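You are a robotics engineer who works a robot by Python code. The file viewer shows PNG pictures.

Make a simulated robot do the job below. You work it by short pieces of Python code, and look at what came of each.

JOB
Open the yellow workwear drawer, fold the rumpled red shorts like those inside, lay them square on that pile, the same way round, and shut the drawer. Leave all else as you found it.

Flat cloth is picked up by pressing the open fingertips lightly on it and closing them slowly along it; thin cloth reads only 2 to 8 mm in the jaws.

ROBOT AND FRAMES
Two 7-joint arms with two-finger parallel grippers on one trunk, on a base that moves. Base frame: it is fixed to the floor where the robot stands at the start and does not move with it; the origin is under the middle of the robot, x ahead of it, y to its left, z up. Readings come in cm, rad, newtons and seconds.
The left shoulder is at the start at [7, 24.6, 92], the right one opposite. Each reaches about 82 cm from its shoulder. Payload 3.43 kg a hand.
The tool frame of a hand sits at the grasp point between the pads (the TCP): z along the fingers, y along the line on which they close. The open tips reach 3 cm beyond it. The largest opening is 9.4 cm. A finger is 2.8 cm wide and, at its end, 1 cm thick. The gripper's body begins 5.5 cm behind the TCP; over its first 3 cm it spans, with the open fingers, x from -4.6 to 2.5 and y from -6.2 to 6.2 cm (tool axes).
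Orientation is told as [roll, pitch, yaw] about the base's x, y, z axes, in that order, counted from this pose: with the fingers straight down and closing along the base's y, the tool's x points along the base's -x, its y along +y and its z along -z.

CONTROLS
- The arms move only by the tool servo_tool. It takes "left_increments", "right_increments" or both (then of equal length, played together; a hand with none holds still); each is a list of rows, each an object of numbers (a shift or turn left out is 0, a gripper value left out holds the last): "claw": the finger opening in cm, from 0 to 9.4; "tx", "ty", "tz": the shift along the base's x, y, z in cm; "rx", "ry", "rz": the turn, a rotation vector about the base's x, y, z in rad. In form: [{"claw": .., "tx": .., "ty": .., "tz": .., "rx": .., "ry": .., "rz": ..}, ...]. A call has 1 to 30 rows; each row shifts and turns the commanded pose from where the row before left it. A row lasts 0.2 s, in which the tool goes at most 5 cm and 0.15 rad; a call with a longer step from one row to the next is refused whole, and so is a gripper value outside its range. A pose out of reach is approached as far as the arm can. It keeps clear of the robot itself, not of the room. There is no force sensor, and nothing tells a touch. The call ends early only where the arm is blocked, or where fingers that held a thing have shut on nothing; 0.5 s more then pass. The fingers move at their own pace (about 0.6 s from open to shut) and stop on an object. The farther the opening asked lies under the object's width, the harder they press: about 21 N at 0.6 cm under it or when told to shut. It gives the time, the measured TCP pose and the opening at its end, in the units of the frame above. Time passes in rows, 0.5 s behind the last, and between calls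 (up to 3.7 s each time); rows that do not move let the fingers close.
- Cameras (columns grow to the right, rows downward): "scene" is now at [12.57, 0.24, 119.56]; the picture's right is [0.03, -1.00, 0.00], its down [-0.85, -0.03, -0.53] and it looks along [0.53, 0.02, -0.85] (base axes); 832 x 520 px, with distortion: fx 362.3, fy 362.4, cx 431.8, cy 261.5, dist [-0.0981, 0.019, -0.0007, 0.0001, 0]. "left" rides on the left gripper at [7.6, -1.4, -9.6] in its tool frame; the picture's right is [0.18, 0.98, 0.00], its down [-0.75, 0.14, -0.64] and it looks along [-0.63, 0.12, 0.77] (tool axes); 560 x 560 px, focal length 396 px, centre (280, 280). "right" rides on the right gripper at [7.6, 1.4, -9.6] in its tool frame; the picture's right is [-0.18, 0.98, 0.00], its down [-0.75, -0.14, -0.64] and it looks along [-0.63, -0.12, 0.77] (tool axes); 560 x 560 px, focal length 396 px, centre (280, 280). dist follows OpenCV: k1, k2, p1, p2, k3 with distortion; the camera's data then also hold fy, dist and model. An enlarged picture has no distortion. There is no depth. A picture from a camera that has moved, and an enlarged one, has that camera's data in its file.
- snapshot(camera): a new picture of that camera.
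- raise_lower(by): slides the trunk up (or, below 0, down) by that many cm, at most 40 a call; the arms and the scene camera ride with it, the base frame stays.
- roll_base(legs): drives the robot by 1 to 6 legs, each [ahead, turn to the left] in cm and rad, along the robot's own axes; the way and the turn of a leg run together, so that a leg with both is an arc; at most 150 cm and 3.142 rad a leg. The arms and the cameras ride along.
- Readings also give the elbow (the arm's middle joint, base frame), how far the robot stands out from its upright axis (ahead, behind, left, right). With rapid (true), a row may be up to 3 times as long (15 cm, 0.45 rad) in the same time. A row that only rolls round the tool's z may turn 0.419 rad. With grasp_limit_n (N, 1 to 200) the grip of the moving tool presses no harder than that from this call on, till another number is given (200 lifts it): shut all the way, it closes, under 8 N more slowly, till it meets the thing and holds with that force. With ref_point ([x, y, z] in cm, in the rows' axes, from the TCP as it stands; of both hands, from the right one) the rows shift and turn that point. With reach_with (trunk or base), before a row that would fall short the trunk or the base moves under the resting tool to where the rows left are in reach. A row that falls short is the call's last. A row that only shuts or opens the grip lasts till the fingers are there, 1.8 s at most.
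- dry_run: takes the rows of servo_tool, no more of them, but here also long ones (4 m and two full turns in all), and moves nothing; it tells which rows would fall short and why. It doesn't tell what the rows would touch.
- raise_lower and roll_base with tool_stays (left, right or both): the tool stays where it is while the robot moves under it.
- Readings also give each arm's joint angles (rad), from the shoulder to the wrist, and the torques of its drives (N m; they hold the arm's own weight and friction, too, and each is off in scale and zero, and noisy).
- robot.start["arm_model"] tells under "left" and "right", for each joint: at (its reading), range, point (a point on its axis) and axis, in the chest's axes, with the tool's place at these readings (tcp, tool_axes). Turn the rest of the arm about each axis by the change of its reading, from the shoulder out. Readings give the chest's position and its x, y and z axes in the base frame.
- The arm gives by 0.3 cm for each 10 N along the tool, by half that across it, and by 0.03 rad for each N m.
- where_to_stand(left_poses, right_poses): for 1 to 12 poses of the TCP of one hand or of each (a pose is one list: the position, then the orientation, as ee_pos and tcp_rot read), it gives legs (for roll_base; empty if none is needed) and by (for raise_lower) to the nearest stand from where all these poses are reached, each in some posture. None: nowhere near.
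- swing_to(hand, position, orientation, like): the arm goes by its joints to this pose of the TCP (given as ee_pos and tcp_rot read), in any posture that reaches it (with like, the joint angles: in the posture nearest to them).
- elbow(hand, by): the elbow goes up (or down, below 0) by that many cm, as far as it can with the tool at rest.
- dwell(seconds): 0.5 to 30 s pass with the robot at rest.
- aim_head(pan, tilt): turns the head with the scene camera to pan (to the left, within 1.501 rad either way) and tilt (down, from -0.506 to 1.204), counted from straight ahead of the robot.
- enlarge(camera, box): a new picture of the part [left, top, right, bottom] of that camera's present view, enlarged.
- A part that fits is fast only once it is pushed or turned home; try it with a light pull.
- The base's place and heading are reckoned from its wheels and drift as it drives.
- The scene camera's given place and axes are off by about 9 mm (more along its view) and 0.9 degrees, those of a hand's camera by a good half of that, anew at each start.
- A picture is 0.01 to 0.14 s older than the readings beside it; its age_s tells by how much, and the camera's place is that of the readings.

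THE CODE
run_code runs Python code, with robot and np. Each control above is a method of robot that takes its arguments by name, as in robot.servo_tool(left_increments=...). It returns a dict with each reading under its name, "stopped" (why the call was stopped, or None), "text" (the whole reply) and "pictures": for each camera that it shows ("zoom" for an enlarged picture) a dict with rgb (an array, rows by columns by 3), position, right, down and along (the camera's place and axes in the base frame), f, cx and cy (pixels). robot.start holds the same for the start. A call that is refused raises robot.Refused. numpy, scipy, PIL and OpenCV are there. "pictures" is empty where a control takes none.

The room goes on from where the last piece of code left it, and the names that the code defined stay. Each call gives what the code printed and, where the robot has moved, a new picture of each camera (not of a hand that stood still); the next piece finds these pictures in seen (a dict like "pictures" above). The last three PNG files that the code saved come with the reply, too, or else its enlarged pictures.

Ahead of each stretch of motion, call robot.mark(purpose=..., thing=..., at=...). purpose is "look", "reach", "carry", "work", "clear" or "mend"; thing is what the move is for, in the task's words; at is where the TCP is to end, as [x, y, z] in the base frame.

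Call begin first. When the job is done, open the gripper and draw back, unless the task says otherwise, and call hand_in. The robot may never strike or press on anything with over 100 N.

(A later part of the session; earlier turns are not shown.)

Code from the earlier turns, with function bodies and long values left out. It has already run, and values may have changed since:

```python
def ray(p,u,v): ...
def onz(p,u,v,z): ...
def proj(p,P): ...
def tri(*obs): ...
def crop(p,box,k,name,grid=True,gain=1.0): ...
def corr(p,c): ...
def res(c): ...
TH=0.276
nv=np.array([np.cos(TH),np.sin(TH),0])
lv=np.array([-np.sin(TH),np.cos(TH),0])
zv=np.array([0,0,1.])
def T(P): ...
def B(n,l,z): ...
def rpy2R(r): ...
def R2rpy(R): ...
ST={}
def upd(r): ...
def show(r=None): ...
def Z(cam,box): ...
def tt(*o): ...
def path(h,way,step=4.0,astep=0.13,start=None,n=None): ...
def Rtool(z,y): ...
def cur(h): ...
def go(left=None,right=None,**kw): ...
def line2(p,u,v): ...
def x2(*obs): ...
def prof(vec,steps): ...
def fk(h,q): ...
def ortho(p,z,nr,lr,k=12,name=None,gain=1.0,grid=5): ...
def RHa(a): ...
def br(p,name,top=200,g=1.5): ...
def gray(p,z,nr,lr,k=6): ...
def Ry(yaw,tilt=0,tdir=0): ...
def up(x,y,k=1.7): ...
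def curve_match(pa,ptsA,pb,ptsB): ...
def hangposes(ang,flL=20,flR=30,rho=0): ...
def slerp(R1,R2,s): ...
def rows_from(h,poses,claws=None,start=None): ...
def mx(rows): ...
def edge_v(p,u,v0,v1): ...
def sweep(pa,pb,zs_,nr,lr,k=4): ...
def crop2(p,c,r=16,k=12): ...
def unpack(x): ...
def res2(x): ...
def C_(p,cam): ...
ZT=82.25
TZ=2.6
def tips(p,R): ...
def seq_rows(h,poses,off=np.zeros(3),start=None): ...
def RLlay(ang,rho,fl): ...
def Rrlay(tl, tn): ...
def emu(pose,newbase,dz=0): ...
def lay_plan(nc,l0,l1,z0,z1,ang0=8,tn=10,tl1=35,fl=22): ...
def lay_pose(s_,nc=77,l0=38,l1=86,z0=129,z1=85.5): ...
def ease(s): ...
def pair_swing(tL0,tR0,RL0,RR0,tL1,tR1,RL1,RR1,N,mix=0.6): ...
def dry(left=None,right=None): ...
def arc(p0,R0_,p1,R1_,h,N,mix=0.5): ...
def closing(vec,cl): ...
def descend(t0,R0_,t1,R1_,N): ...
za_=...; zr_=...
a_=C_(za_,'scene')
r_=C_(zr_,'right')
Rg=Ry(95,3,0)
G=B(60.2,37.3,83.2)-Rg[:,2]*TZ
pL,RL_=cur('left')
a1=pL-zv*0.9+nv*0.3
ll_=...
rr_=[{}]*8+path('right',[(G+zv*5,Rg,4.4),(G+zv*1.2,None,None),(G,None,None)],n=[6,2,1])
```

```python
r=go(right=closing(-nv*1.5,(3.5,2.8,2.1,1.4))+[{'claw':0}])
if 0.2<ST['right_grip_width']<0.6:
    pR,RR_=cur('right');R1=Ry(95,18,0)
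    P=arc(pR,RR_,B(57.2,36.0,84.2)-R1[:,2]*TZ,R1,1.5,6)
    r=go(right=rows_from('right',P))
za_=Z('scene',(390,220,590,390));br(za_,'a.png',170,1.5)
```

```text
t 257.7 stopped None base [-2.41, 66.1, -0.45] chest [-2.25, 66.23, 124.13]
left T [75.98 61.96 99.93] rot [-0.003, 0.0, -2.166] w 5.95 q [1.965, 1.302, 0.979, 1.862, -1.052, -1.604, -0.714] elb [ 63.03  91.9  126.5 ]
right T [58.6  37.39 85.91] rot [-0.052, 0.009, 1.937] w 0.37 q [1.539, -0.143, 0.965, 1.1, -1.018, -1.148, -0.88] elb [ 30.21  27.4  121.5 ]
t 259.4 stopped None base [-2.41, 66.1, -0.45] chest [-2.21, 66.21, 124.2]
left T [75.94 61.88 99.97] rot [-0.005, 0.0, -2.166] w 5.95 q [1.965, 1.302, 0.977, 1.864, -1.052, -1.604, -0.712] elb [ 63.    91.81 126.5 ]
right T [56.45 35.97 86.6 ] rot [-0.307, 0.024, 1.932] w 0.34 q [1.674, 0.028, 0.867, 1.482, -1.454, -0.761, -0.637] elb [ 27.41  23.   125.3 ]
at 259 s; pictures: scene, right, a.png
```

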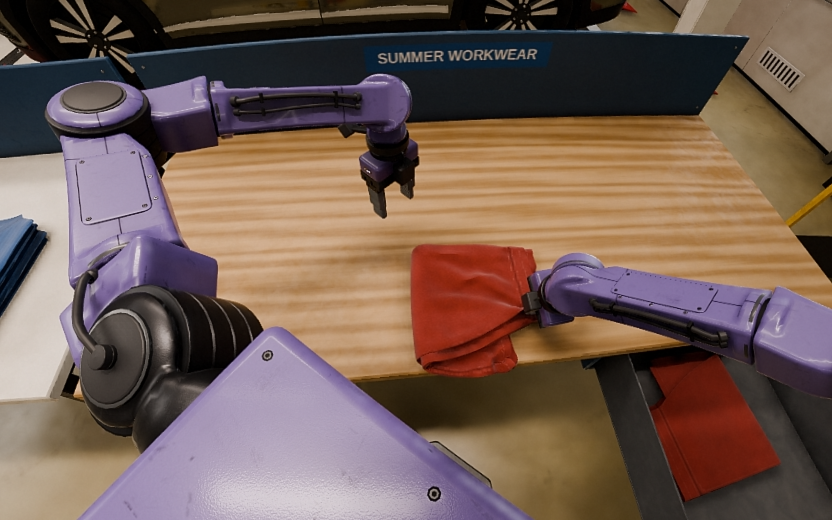

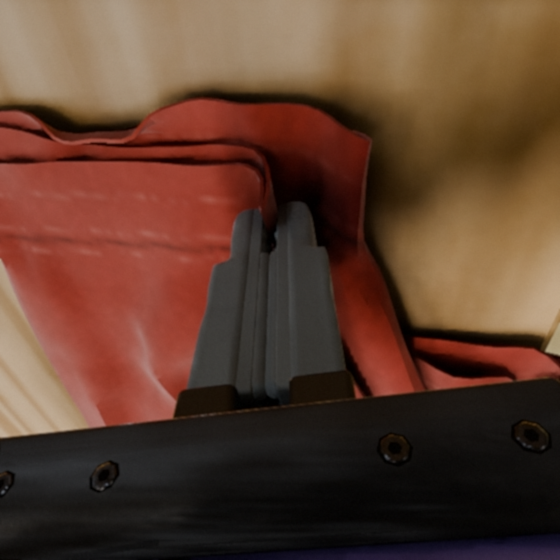

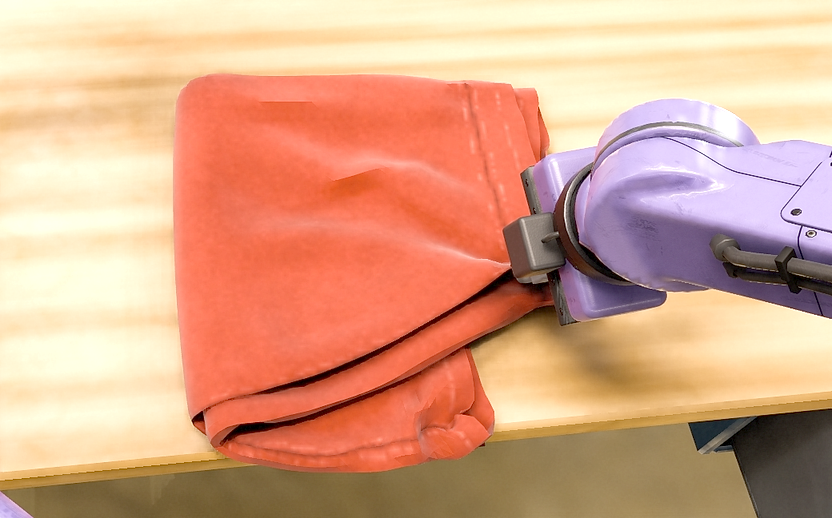

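```python
pR,RR_=cur('right')
a1=pR-zv*0.4
rr_=path('right',[(a1,None,None),(a1,None,2.6),(a1-nv*2.8+zv*0.3,Ry(95,14,0),None),(a1-nv*2.8+zv*6-lv*1,Ry(95,5,0),None),(B(44,26,100),Ry(110),7.5)],n=[1,2,3,2,5])
robot.mark(purpose='clear',thing='red shorts',at=list(B(44,26,100)))
if dry(None,rr_): r=go(right=rr_)
za_=Z('scene',(390,220,590,390));br(za_,'a.png',170,1.5);ortho(C_(za_,'scene'),ZT+2,(42,84),(24,72),k=17,name='b.png',gain=1.3)
S31=dict(seen)
```

```text
[(np.float64(0.079), np.float64(3.06))] every row is in reach
t 262.8 stopped None base [-2.41, 66.1, -0.45] chest [-2.22, 66.18, 124.23]
left T [75.93 61.87 99.96] rot [-0.005, 0.0, -2.166] w 5.95 q [1.965, 1.302, 0.977, 1.864, -1.054, -1.602, -0.714] elb [ 63.    91.81 126.6 ]
right T [43.97 26.   99.97] rot [-0.005, 0.003, 2.189] w 7.48 q [2.007, 0.499, 0.932, 1.859, -0.935, -1.271, -1.121] elb [ 15.54  15.97 133.9 ]
at 263 s; pictures: scene, right, a.png, b.png
```

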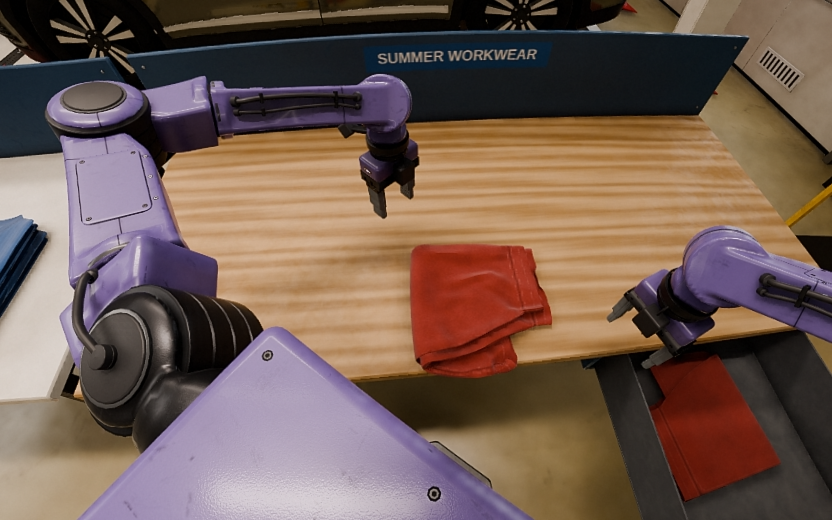

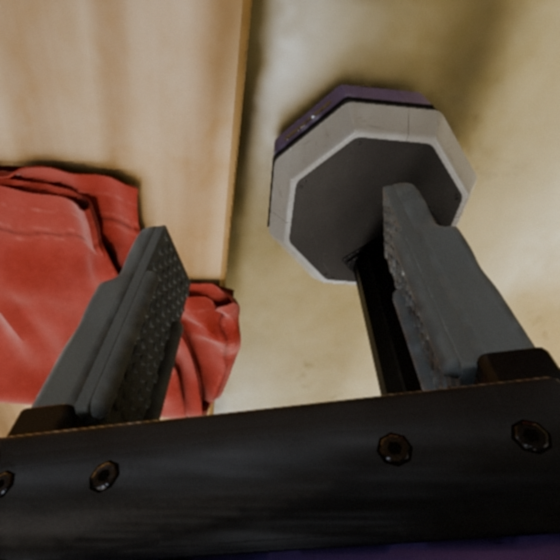

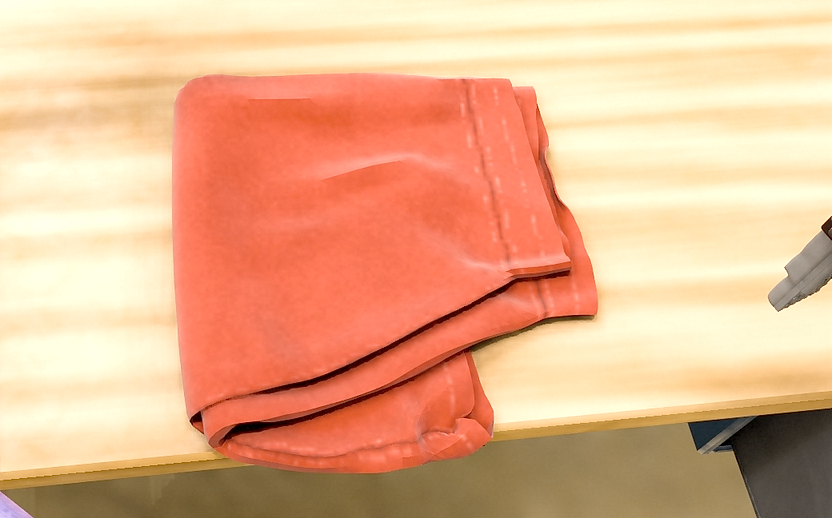

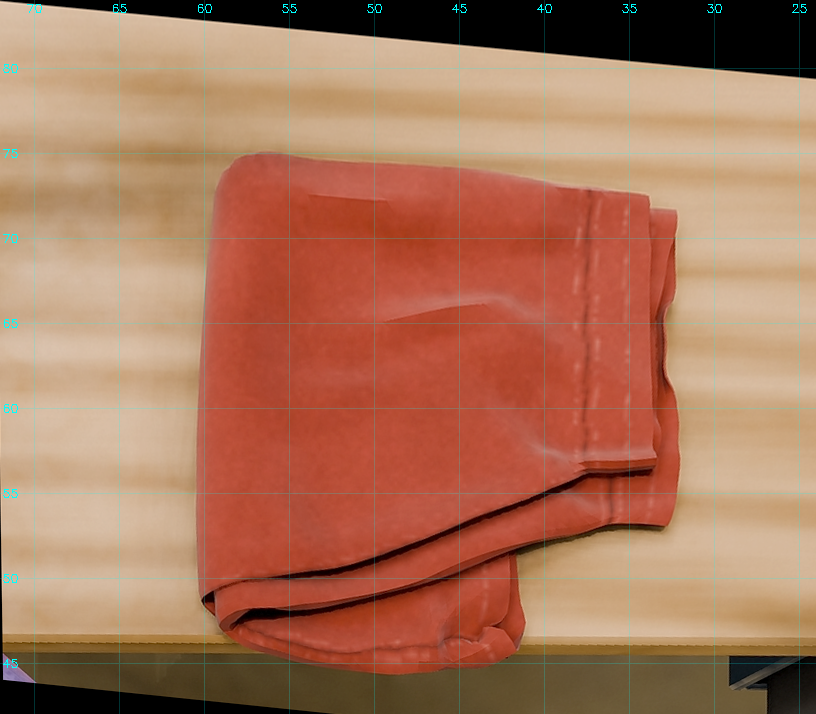

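```python
nb=(15.7,64.3,8)
RLg=Ry(-2,10,-90);RRg=Ry(178,10,-90)
TL=B(54.3,58.0,82.9);TR=B(70.8,57.1,82.9)
GL=TL-RLg[:,2]*TZ;GR=TR-RRg[:,2]*TZ
ll_=path('left',[(*emu((GL+zv*8,RLg),nb),None),(*emu((GL,RLg),nb),None),(*emu((GL+zv*26,RLg),nb),None)],n=[10,2,4])
rr_=path('right',[(*emu((GR+zv*8,RRg),nb),None),(*emu((GR,RRg),nb),None),(*emu((GR+zv*26,RRg),nb),None)],n=[10,2,4])
ok=dry(ll_,rr_)
if ok:
    robot.mark(purpose='reach',thing='fold edge of the folded red shorts',at=list(GR))
    show(robot.roll_base(legs=[[0,float(TH+np.radians(8)-ST['robot x, y, heading'][2])]]))
    show(robot.aim_head(pan=-0.3,tilt=1.05))
```

```text
[(np.float64(0.155), np.float64(6.5)), (np.float64(0.037), np.float64(6.5))] every row is in reach
t 265.9 stopped None base [-2.1, 66.1, 0.447] chest [-2.25, 66.23, 124.23]
left T [ 55.27 109.69  99.95] rot [-0.005, 0.0, -1.271] w 5.95 q [1.967, 1.302, 0.976, 1.864, -1.054, -1.602, -0.714] elb [ 23.83 118.28 126.6 ]
right T [ 63.31  62.28 100.01] rot [-0.004, 0.004, 3.093] w 7.48 q [2.009, 0.501, 0.932, 1.859, -0.934, -1.272, -1.129] elb [ 53.31  33.75 133.9 ]
t 267.5 stopped None base [-2.1, 66.1, 0.447] chest [-2.23, 66.2, 124.23]
left T [ 55.28 109.68  99.97] rot [-0.005, 0.0, -1.271] w 5.95 q [1.967, 1.302, 0.976, 1.864, -1.054, -1.602, -0.714] elb [ 23.83 118.28 126.6 ]
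right T [ 63.32  62.27 100.  ] rot [-0.004, 0.004, 3.093] w 7.48 q [2.009, 0.499, 0.932, 1.859, -0.934, -1.272, -1.129] elb [ 53.31  33.75 133.9 ]
at 268 s; pictures: scene, right, left
```

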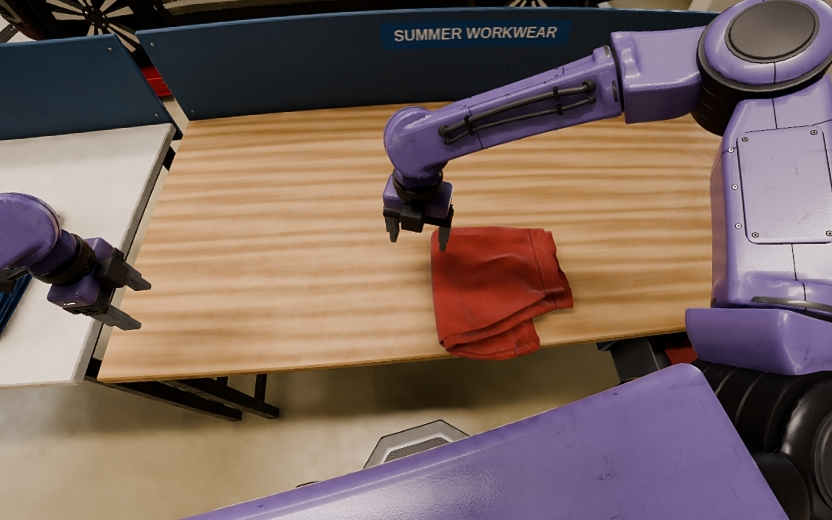

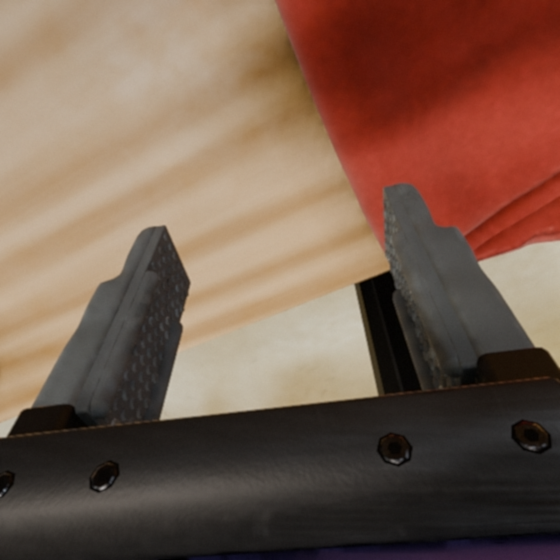

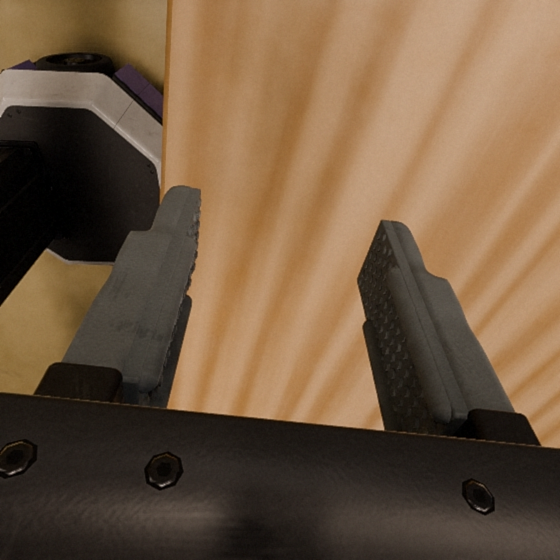

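```python
za_=Z('scene',(400,210,600,370));ortho(C_(za_,'scene'),ZT+1.5,(42,84),(24,72),k=17,name='b.png',gain=1.3)
r_=C_(seen['right'],'right');print([T(onz(r_,u,v,83.8)) for u,v in[(277,0),(325,125),(378,240)]])
ll_=path('left',[(B(54,75,95),Ry(-25,8,-90),6.8),(GL+zv*5,RLg,None)],n=[9,5])
rr_=path('right',[(GR+zv*5,RRg,6.8)],n=[8])
if dry(ll_,rr_): r=go(left=ll_,right=rr_)
```

```text
[array([69.08, 59.47, 83.8 ]), array([61.92, 60.05, 83.8 ]), array([52.  , 60.22, 83.8 ])]
[(np.float64(0.124), np.float64(3.89)), (np.float64(0.042), np.float64(1.63))] every row is in reach
t 271.6 stopped None base [-2.1, 66.1, 0.447] chest [-2.22, 66.19, 124.3]
left T [54.32 58.46 90.44] rot [-0.176, -0.007, 0.243] w 6.77 q [1.695, -0.077, 1.03, 1.604, -1.155, -0.988, 1.655] elb [ 47.7  89.9 126.3]
right T [70.82 57.59 90.45] rot [0.169, 0.007, -2.901] w 6.8 q [1.742, 0.398, 0.883, 1.47, -1.018, -1.339, -1.581] elb [ 55.55  36.86 127.1 ]
at 272 s; pictures: scene, right, left, b.png
```

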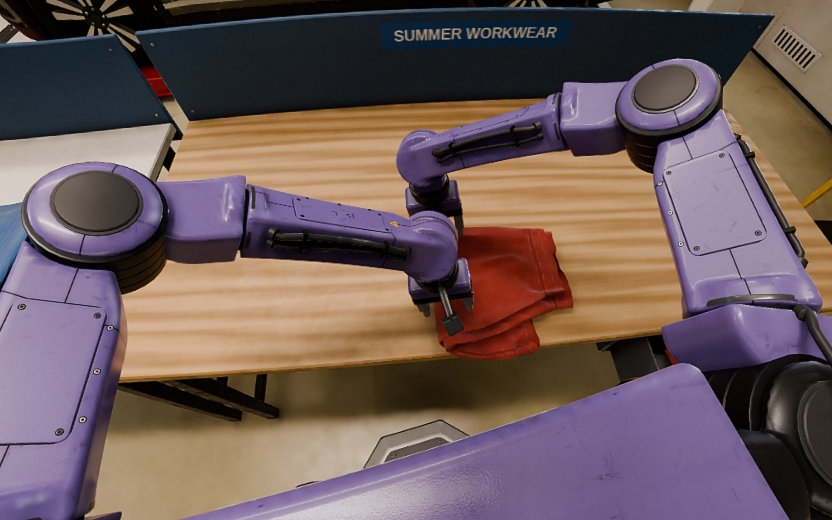

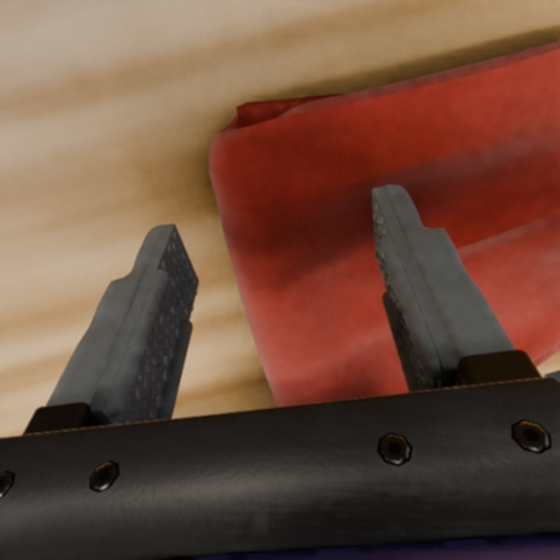

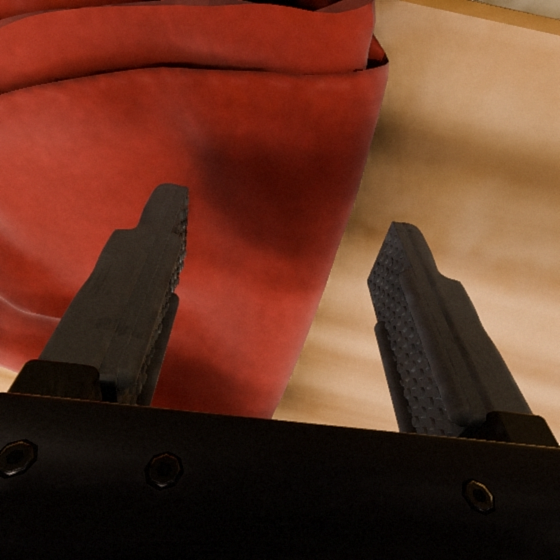

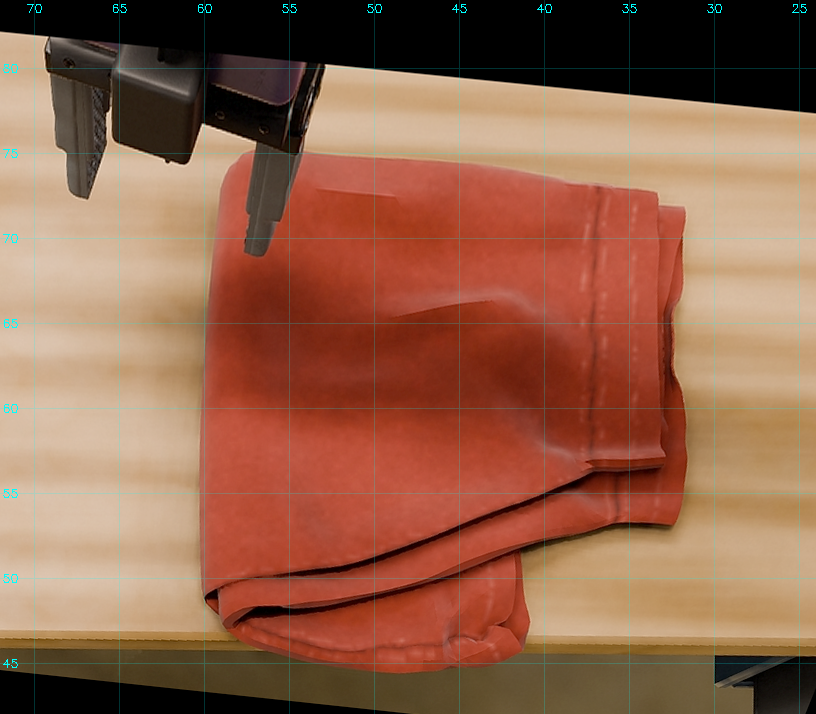

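```python
ll_=path('left',[(GL+zv*1.3,None,None),(GL+zv*0.1,None,None)],n=[2,2]);rr_=path('right',[(GR+zv*1.3,None,None),(GR+zv*0.1,None,None)],n=[2,2])
r=go(left=ll_,right=rr_);print(T(GL),T(GR),ST['left_joint torques'],ST['right_joint torques'])
```

```text
t 272.8 stopped None base [-2.1, 66.1, 0.447] chest [-2.27, 66.19, 124.15]
left T [54.3  58.45 85.72] rot [-0.175, -0.007, 0.243] w 6.73 q [1.597, -0.119, 0.967, 1.518, -1.227, -0.925, 1.628] elb [ 47.69  88.76 123.2 ]
right T [70.79 57.53 85.7 ] rot [0.169, 0.007, -2.901] w 6.8 q [1.634, 0.361, 0.876, 1.384, -1.089, -1.271, -1.607] elb [ 55.85  37.92 124.  ]
[54.3  58.45 85.46] [70.8  57.55 85.46] [13.34, -1.38, 5.68, -1.78, -0.13, 0.04, -0.08] [15.09, 1.1, 5.8, -1.93, -0.12, -0.12, 0.02]
at 273 s; pictures: scene, right, left
```

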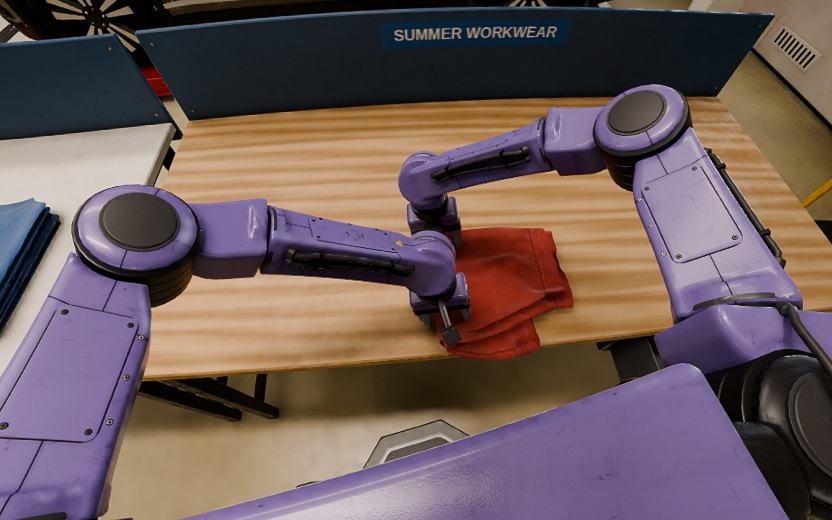

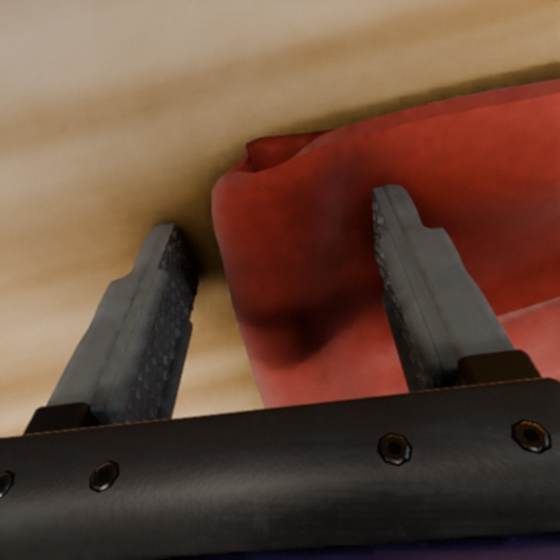

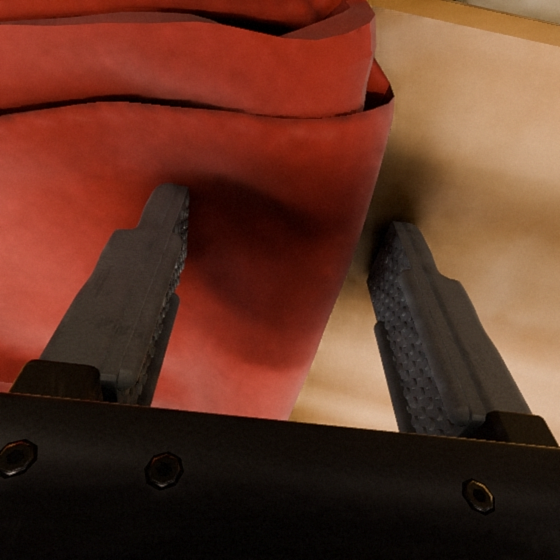

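```python
cl=(6.1,5.4,4.7,4.0,3.3,2.6,2.0)
r=go(left=closing(-lv*1.9+zv*0.1,cl)+[{'claw':0}],right=closing(-lv*1.9+zv*0.1,cl)+[{'claw':0}])
zc_=Z('left',(110,0,460,350));br(zc_,'a.png',160,1.6)
zr_=Z('right',(110,50,460,400));br(zr_,'b.png',160,1.6)
```

```text
t 275.6 stopped None base [-2.1, 66.1, 0.447] chest [-2.37, 66.21, 124.14]
left T [54.2  56.6  85.89] rot [-0.175, -0.01, 0.243] w 1.19 q [1.592, -0.176, 0.974, 1.468, -1.201, -0.935, 1.635] elb [ 47.64  87.11 123.1 ]
right T [70.7  55.66 85.94] rot [0.171, 0.004, -2.903] w 1.43 q [1.655, 0.41, 0.857, 1.422, -1.094, -1.26, -1.627] elb [ 55.66  36.51 124.5 ]
at 276 s; pictures: scene, right, left, a.png, b.png
```

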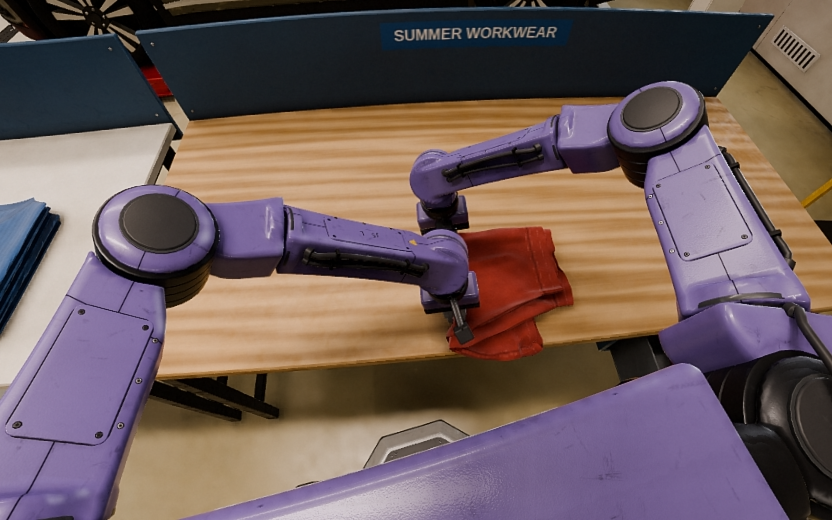

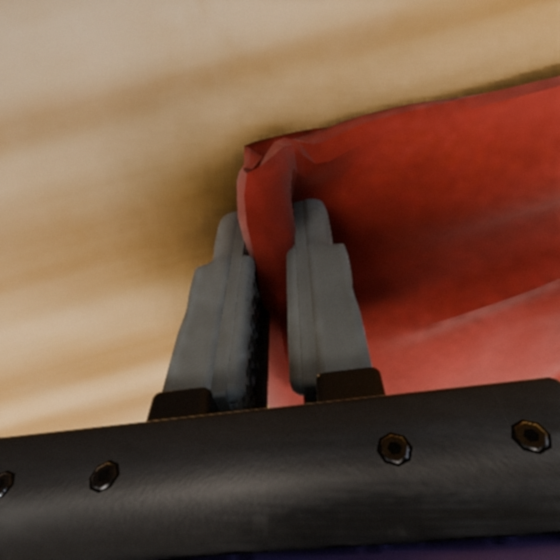

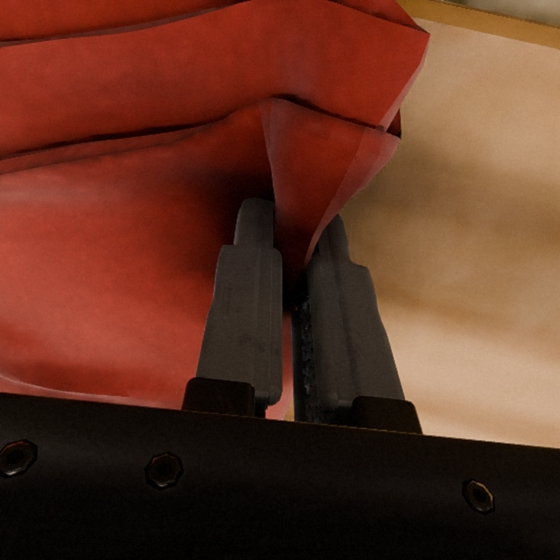

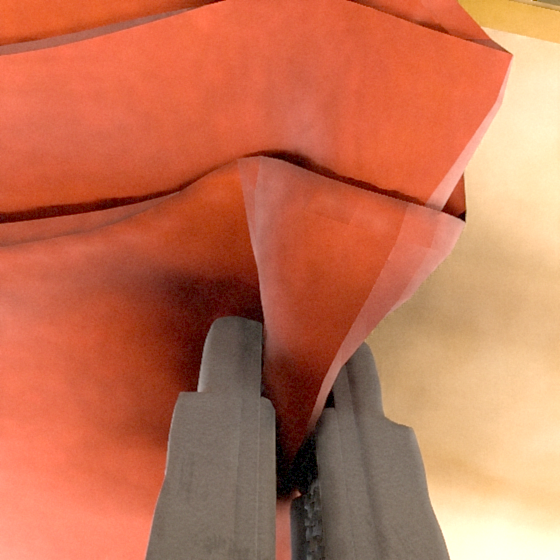

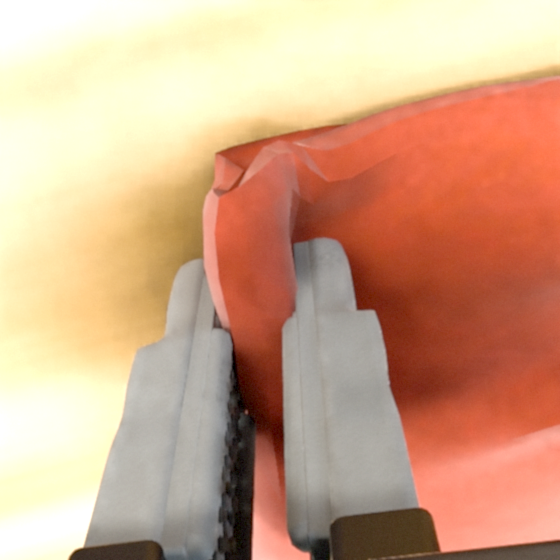

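```python
pL,RL_=cur('left');pR,RR_=cur('right')
d=zv*26-lv*6+nv*2
RL1=Ry(-2);RR1=Ry(178)
N=12;PL=[];PR=[]
for i in range(1,N+1):
    s_=0.6*ease(i/N)+0.4*i/N
    PL.append((pL+d*s_,slerp(RL_,RL1,s_)));PR.append((pR+d*s_+nv*0.2*s_,slerp(RR_,RR1,s_)))
ll_=rows_from('left',PL);rr_=rows_from('right',PR)
robot.mark(purpose='carry',thing='folded red shorts',at=list(B(33,-17,67)))
if dry(ll_,rr_): r=go(left=ll_,right=rr_)
```

```text
[(np.float64(0.019), np.float64(2.97)), (np.float64(0.019), np.float64(2.97))] every row is in reach
t 278.5 stopped None base [-2.1, 66.1, 0.447] chest [-2.21, 66.15, 124.23]
left T [ 56.38  50.51 111.64] rot [-0.002, 0.005, 0.239] w 1.05 q [2.026, -0.34, 1.335, 1.206, -0.515, -1.662, 1.737] elb [ 44.29  81.52 135.2 ]
right T [ 72.95  49.59 111.75] rot [0.003, 0.005, -2.901] w 1.33 q [2.169, 0.771, 0.96, 1.634, -0.661, -1.67, -1.737] elb [ 49.22  26.28 135.5 ]
at 278 s; pictures: scene, right, left
```

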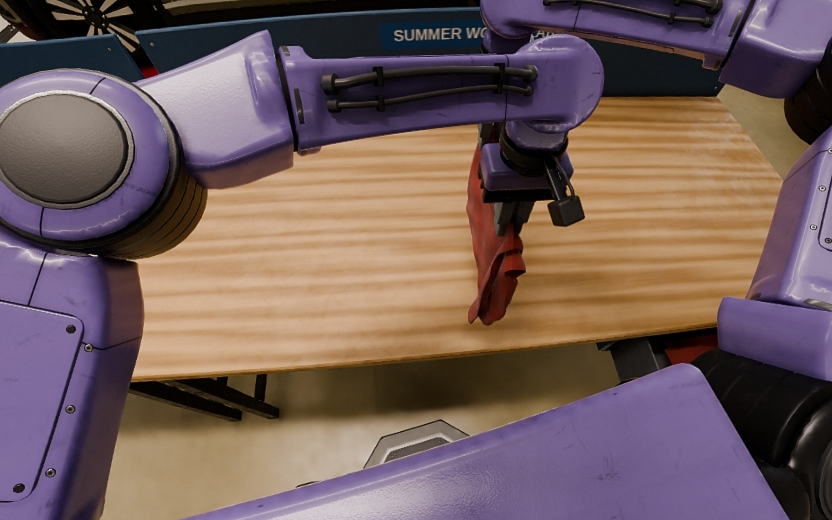

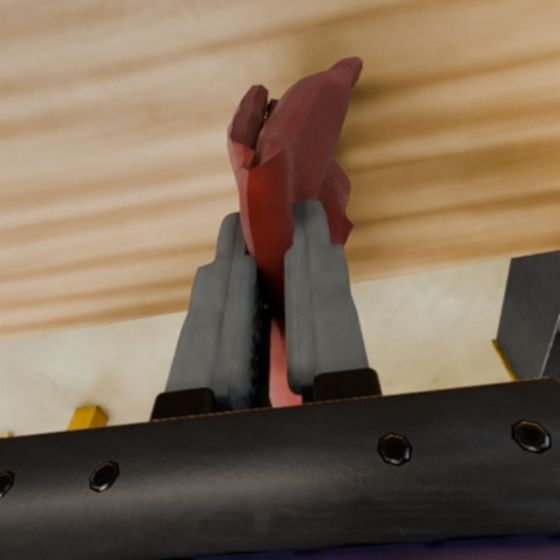

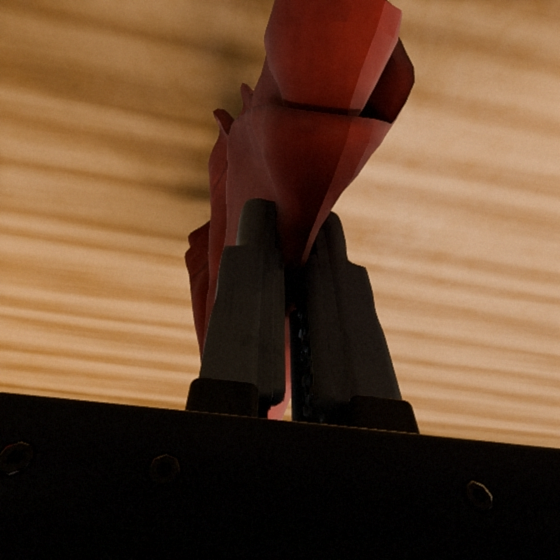

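```python
h0=ST['robot x, y, heading'][2]-TH
r=robot.roll_base(legs=[[0,float(np.radians(-57)-h0)],[31.5,float(np.radians(-33))]]);show(r)
show(robot.aim_head(pan=0.25,tilt=1.2))
print(T([*ST['robot x, y, heading'][:2],0]),np.degrees(ST['robot x, y, heading'][2]-TH))
```

```text
t 289.1 stopped None base [14.23, 40.91, -1.278] chest [14.11, 40.84, 124.17]
left T [  4.88  -2.38 111.6 ] rot [-0.002, 0.005, -1.487] w 0.92 q [1.773, -0.311, 1.576, 1.208, -0.74, -1.93, 1.943] elb [ 38.15   2.6  129.6 ]
right T [  1.41 -18.57 111.64] rot [0.002, 0.003, 1.66] w 0.88 q [2.171, 0.773, 0.958, 1.637, -0.66, -1.667, -1.74] elb [-17.96   8.52 135.5 ]
t 290.6 stopped None base [14.23, 40.91, -1.278] chest [14.13, 40.88, 124.18]
left T [  4.89  -2.33 111.62] rot [-0.002, 0.005, -1.487] w 0.92 q [1.773, -0.311, 1.576, 1.208, -0.74, -1.93, 1.943] elb [ 38.15   2.6  129.6 ]
right T [  1.43 -18.53 111.66] rot [0.002, 0.003, 1.658] w 0.88 q [2.171, 0.773, 0.958, 1.637, -0.66, -1.667, -1.74] elb [-17.96   8.52 135.5 ]
[24.84 35.48  0.  ] -89.03764136332994
at 291 s; pictures: scene, right, left
```

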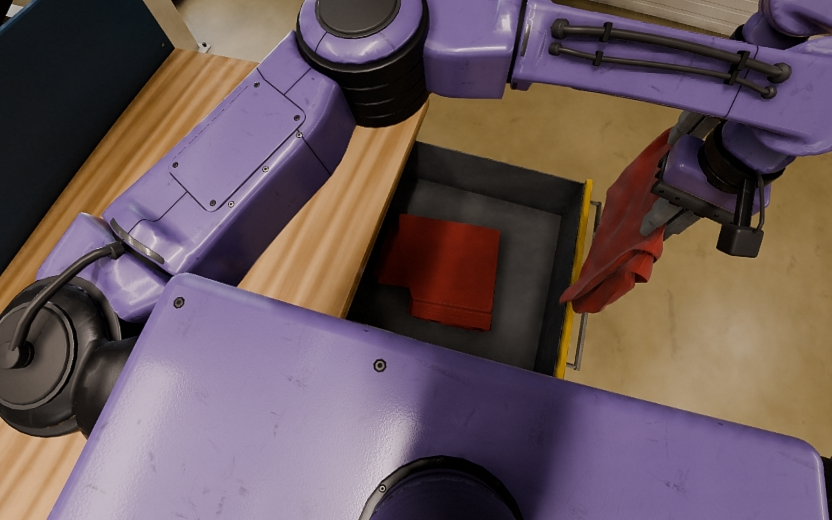

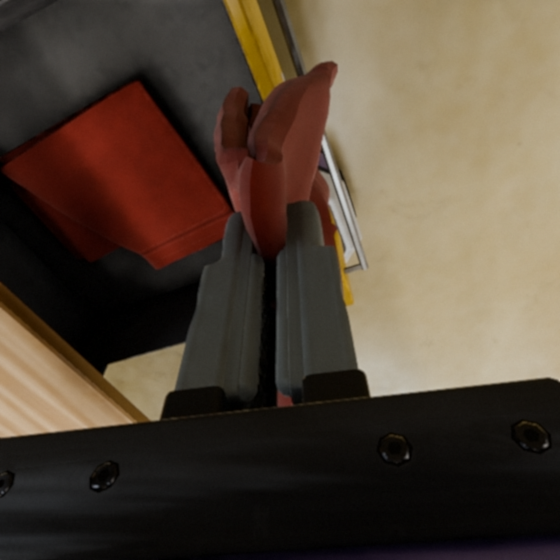

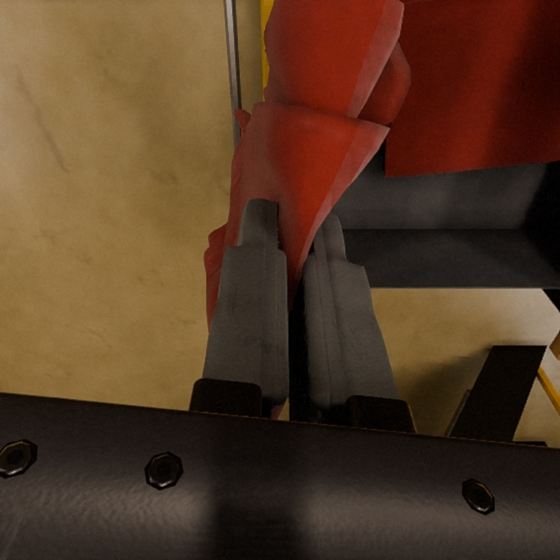

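```python
S32=dict(seen)
s32=C_(S32['scene'],'scene');r32=C_(S32['right'],'right');l32=C_(S32['left'],'left')
print('near fold',tt((s32,500,229.5),(r32,137,81),(l32,387,176)))
print('far waist',tt((s32,411.5,315),(r32,158,269)))
print('far fold',tt((s32,400,214),(r32,2,168)))
print('table edge',[T(onz(s32,u,v,82.25)) for u,v in[(415,125),(385,195),(343,310)]],[T(onz(r32,u,v,82.25)) for u,v in[(0,303),(125,418)]])
print('front top',tt((s32,591,180),(l32,0,0))[0]*0,'handle end',tt((s32,579,369),(r32,367,267)))
zp2=Z('scene',(340,130,620,380));br(zp2,'a.png',150,1.8)
ortho(C_(zp2,'scene'),62,(-3,55),(-35,18),k=15,name='b.png',gain=1.8);
print(ST['left_grip_width'],ST['right_grip_width'])
```

```text
near fold (array([ 20.95, -21.1 ,  64.18]), [0.23, 0.09, 0.31])
far waist (array([36.14,  6.96, 63.65]), [0.2, 0.2])
far fold (array([ 47.52, -18.48,  63.58]), [0.05, 0.05])
table edge [array([ 47.18, -32.86,  82.25]), array([ 47.53, -12.54,  82.25]), array([46.91, 13.58, 82.25])] [array([46.73, -6.5 , 82.25]), array([47.85, 22.99, 82.25])]
front top [0. 0. 0.] handle end (array([-0.26, 10.68, 76.04]), [0.05, 0.05])
0.92 0.88
at 293 s; pictures: a.png, b.png
```

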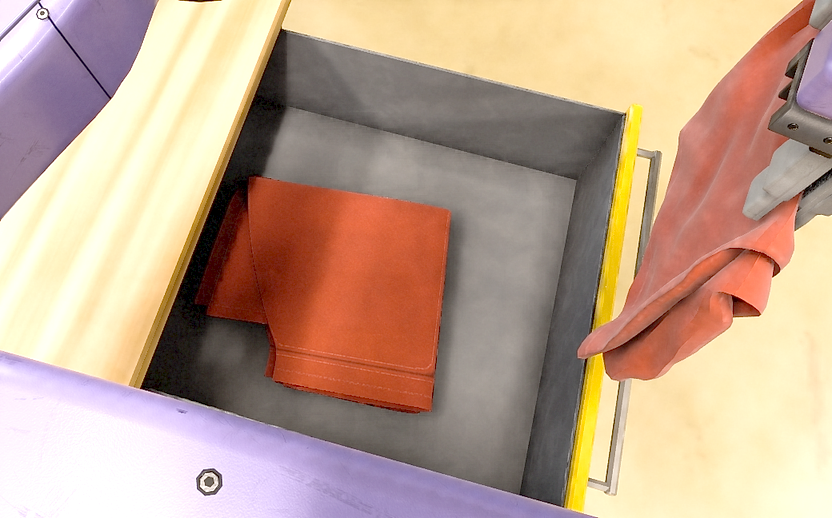

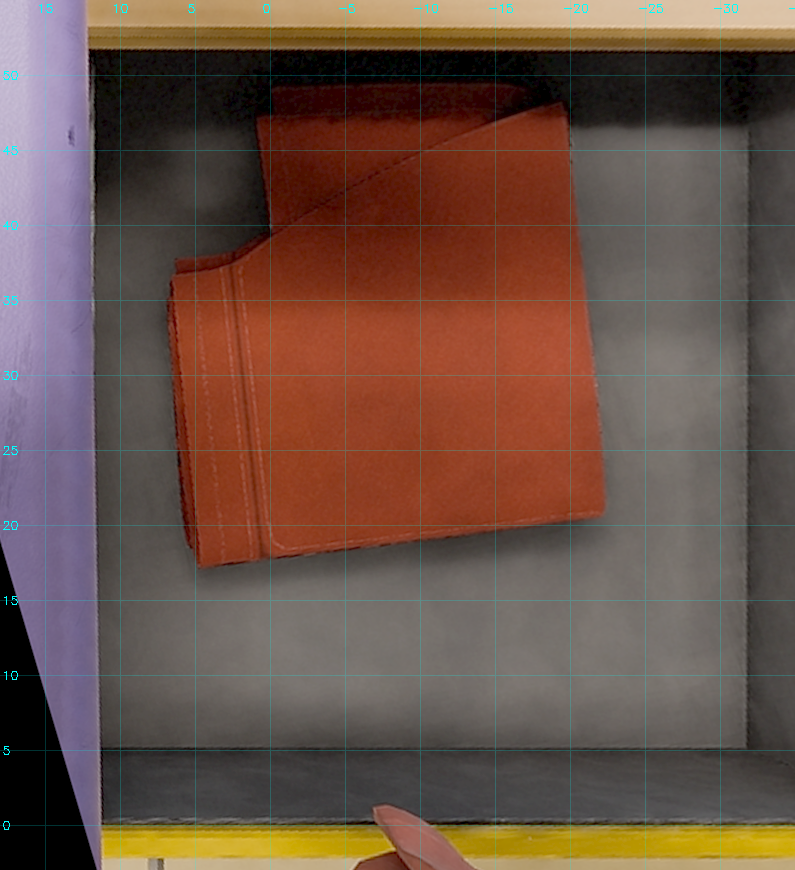

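```python
ZP=63.8;ang=np.radians(5.8)
bP=B(np.cos(ang),np.sin(ang),0);tP=B(-np.sin(ang),np.cos(ang),0)   # along fold (to hip), toward waist
F0=B(20.7,-21.3,0)
def Rhand(side,tilt,lean):
    z=tP*np.tan(np.radians(tilt))+bP*np.tan(np.radians(lean))-zv
    return Rtool(z,-tP if side=='left' else tP)
print(T(Rhand('left',0,0)[:,0]),T(Rhand('right',0,0)[:,0]))
SP=np.linalg.norm(cur('left')[0]-cur('right')[0]);print(SP)
def put(t,z,tilt,ll,lr,side=0):
    c=F0+tP*t+zv*z+bP*(3.4+side);Rl=Rhand('left',tilt,ll);Rr_=Rhand('right',tilt,lr)
    return (c+bP*SP-Rl[:,2]*TZ,Rl),(c-Rr_[:,2]*TZ,Rr_)
K=[put(26,108,25,0,0,-2.5),put(28,92,35,0,0,-2),put(27.5,87.5,35,3,3),put(20,82.5,35,12,9),put(12,74.5,30,25,18),put(5,67.2,18,27,19),put(0.5,67,6,27,19),put(2,85,6,22,15)]
for dz in(-12,-16,-20):
    off=-zv*dz
    ll_=path('left',[(k[0][0]+off,k[0][1],None) for k in K[1:]],n=[12,1,2,2,2,1,3]);rr_=path('right',[(k[1][0]+off,k[1][1],None) for k in K[1:]],n=[12,1,2,2,2,1,3])
    print(dz);dry(ll_,rr_)
```

```text
[0.99 0.1  0.  ] [-0.99 -0.1  -0.  ]
16.565946999794487
-12
[(np.float64(0.188), np.float64(6.05)), (np.float64(0.199), np.float64(6.04))] every row is in reach
-16
[(np.float64(0.188), np.float64(6.05)), (np.float64(0.199), np.float64(6.04))] every row is in reach
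-20
[(np.float64(0.188), np.float64(6.05)), (np.float64(0.199), np.float64(6.04))] every row is in reach
at 293 s; pictures: scene
```

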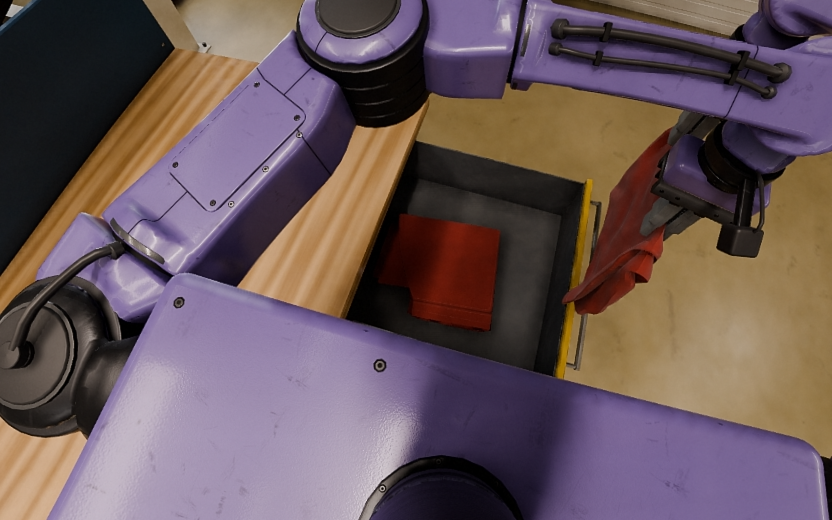

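```python
pL,RL_=cur('left');pR,RR_=cur('right')
(pl1,Rl1),(pr1,Rr1)=put(27.5,103,30,0,0,-2)
PL,PR=pair_swing(tips(pL,RL_),tips(pR,RR_),RL_,RR_,tips(pl1,Rl1),tips(pr1,Rr1),Rl1,Rr1,18)
ll_=rows_from('left',PL);rr_=rows_from('right',PR)
robot.mark(purpose='carry',thing='folded red shorts',at=list(K[5][1][0]))
if dry(ll_,rr_):
    r=go(left=ll_,right=rr_)
    show(robot.raise_lower(by=-12))
```

```text
[(np.float64(0.101), np.float64(2.59)), (np.float64(0.102), np.float64(2.34))] every row is in reach
t 297.3 stopped None base [14.23, 40.91, -1.278] chest [14.16, 40.9, 124.16]
left T [ 35.92   6.67 105.24] rot [-0.52, 0.003, -2.759] w 0.85 q [1.236, 0.798, 1.824, 2.19, -0.456, -2.194, 0.735] elb [ 68.53   7.82 117.6 ]
right T [ 19.5    4.93 105.21] rot [0.52, -0.004, 0.381] w 0.82 q [2.323, 0.232, 0.787, 2.018, -0.068, -1.346, -0.321] elb [ -4.07   5.83 142.2 ]
t 299.4 stopped None base [14.23, 40.91, -1.278] chest [14.14, 40.94, 112.26]
left T [35.92  6.67 93.31] rot [-0.52, 0.003, -2.759] w 0.85 q [1.234, 0.798, 1.826, 2.19, -0.457, -2.196, 0.735] elb [ 68.43   7.85 105.6 ]
right T [19.46  4.97 93.31] rot [0.52, -0.004, 0.381] w 0.82 q [2.318, 0.239, 0.792, 2.018, -0.077, -1.349, -0.311] elb [ -4.31   5.69 130.2 ]
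at 299 s; pictures: scene, right, left
```

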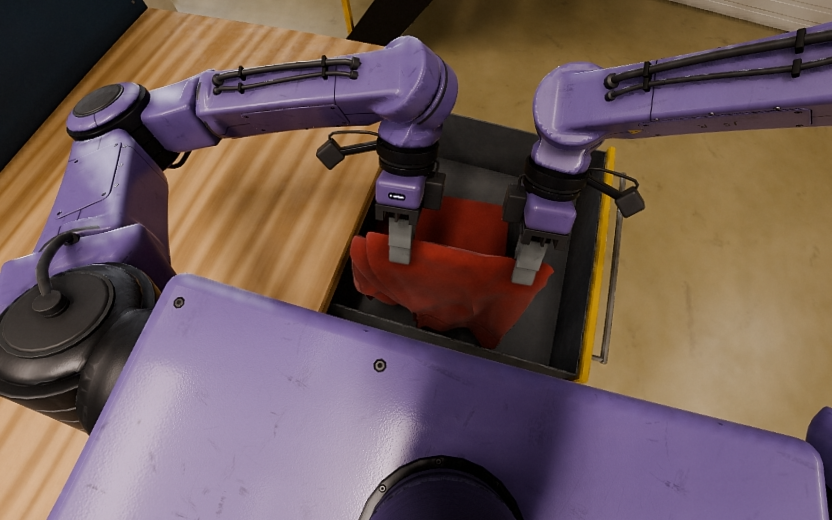

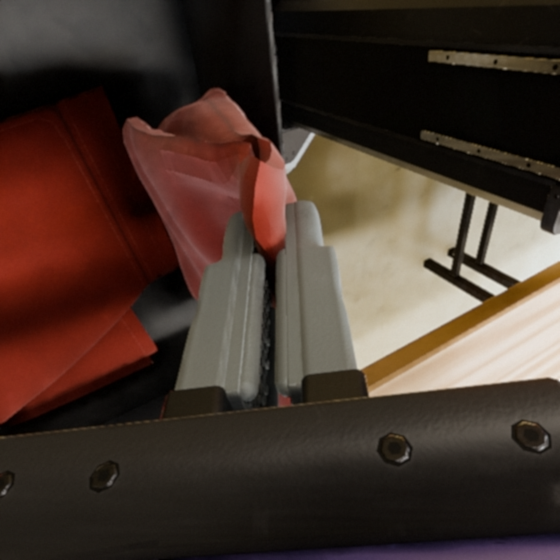

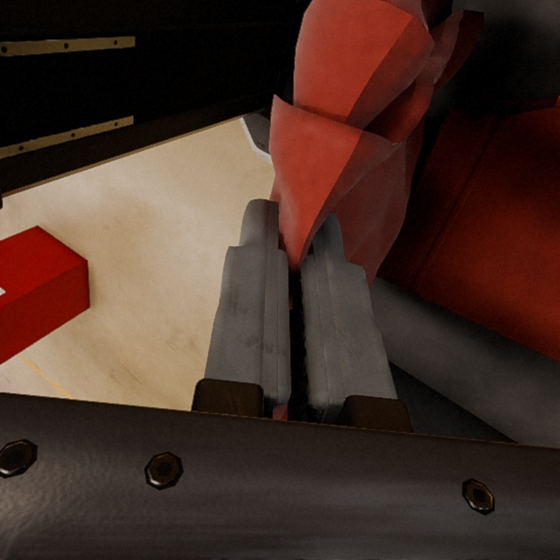

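```python
za_=Z('scene',(330,200,590,375));br(za_,'a.png',130,1.8)
zr_=Z('right',(60,50,340,330));br(zr_,'b.png',150,1.7)
zc_=Z('left',(240,0,540,300));br(zc_,'c.png',130,1.8)
```

```text
at 300 s; pictures: a.png, b.png, c.png
```

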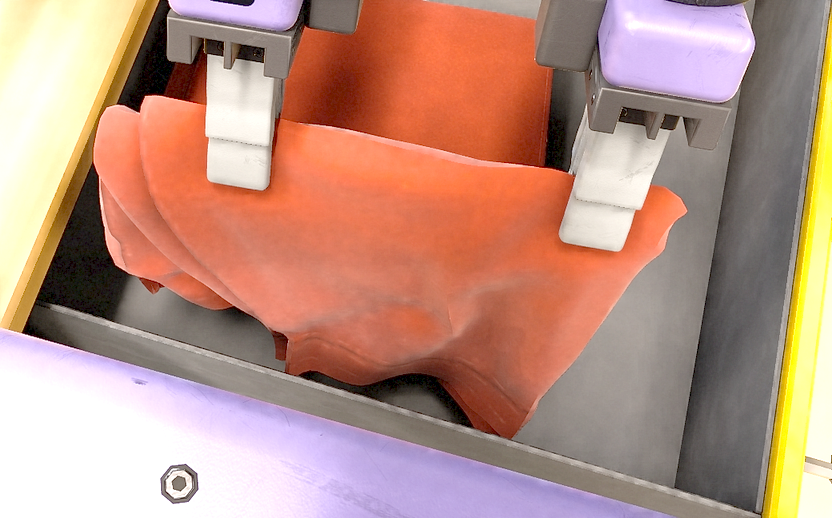

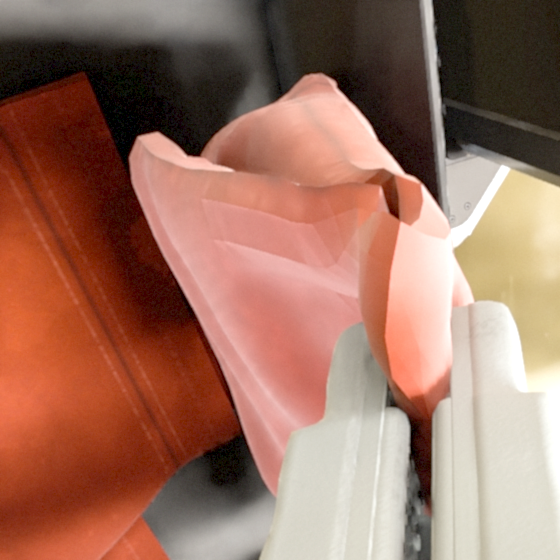

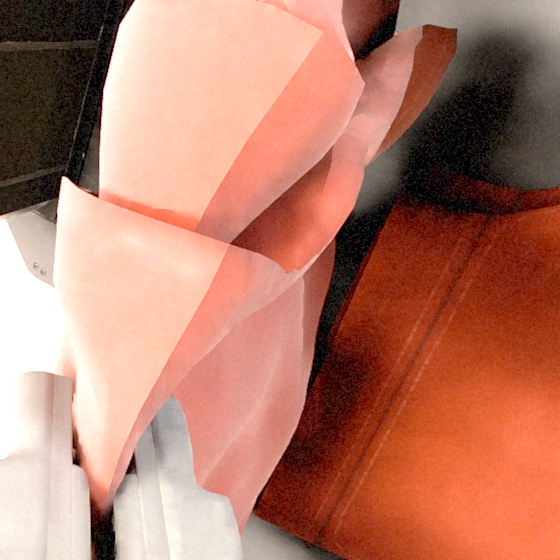

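```python
a_=C_(za_,'scene');r_=C_(zr_,'right');c_=C_(zc_,'left')
def PP(X): d=X-F0;return np.round([d@tP,d@bP,X[2]],1)
for nm,o in[('waist centre corner',((a_,513,437),(r_,318,74))),('hem outer',((a_,152,292),(c_,456,30))),('hem outer 2',((a_,145,280),(c_,424,25))),('fold end R',((a_,686,210),(r_,385,171))),('fold end L outer',((a_,146,97),(c_,63,178)))]:
    X,e=tri(*o);print(nm,PP(X),e)
o,d=ray(r_,148,133);print('inner hem corner ray',[PP(o+d*(z_-o[2])/d[2]) for z_ in(79,77,75,73)])
print(PP(tips(*cur('left'))),PP(tips(*cur('right'))))
```

```text
waist centre corner [34.   0.5 70.2] [0.02, 0.02]
hem outer [27.4 25.6 65.1] [0.75, 0.75]
hem outer 2 [27.9 25.4 69.5] [0.55, 0.55]
fold end R [26.5 -2.8 92.7] [0.29, 0.29]
fold end L outer [26.7 22.9 94.7] [0.78, 0.78]
inner hem corner ray [array([25.9, -1.4, 79. ]), array([26.2, -0.9, 77. ]), array([26.4, -0.5, 75. ]), array([26.7, -0. , 73. ])]
[27.6 18.  91.1] [27.6  1.4 91.1]
at 300 s; pictures: none, as the robot has not moved
```

```python
from scipy.interpolate import PchipInterpolator
KP=np.array([[27.5,91,30,0,0,-2],[26.8,86,32,2,2,-0.3],[23.3,80,35,10,8,0],[17.5,77.6,33,17,12,0],[11.5,73,28,25,18,0],[5.2,67.6,20,27,19,0]])
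sl=np.r_[0,np.cumsum(np.linalg.norm(np.diff(KP[:,:2],axis=0),axis=1))];f_=PchipInterpolator(sl/sl[-1],KP)
N=18;PP_=[put(*f_(0.4*ease(i/N)+0.6*i/N)) for i in range(1,N+1)]
ll_=rows_from('left',[p[0] for p in PP_]);rr_=rows_from('right',[p[1] for p in PP_])
robot.mark(purpose='carry',thing='folded red shorts',at=list(PP_[-1][1][0]))
if dry(ll_,rr_):
    r=go(left=ll_,right=rr_)
    za_=Z('scene',(330,140,590,375));br(za_,'a.png',130,1.8);ortho(C_(za_,'scene'),65.5,(5,55),(-32,16),k=17,name='b.png',gain=1.8)
```

```text
[(np.float64(0.059), np.float64(2.42)), (np.float64(0.048), np.float64(2.42))] every row is in reach
t 304.6 stopped None base [14.23, 40.91, -1.278] chest [14.14, 40.93, 112.24]
left T [ 38.85 -14.96  69.81] rot [-0.328, 0.463, -2.77] w 0.85 q [1.065, 0.106, 1.628, 0.792, -1.203, -2.231, 0.126] elb [49.99  3.3  98.3 ]
right T [ 22.95 -16.62  69.77] rot [0.342, -0.328, 0.375] w 0.85 q [1.407, -0.009, 0.778, 0.744, -0.166, -1.326, -0.962] elb [  2.91   0.01 105.4 ]
at 305 s; pictures: scene, right, left, a.png, b.png
```

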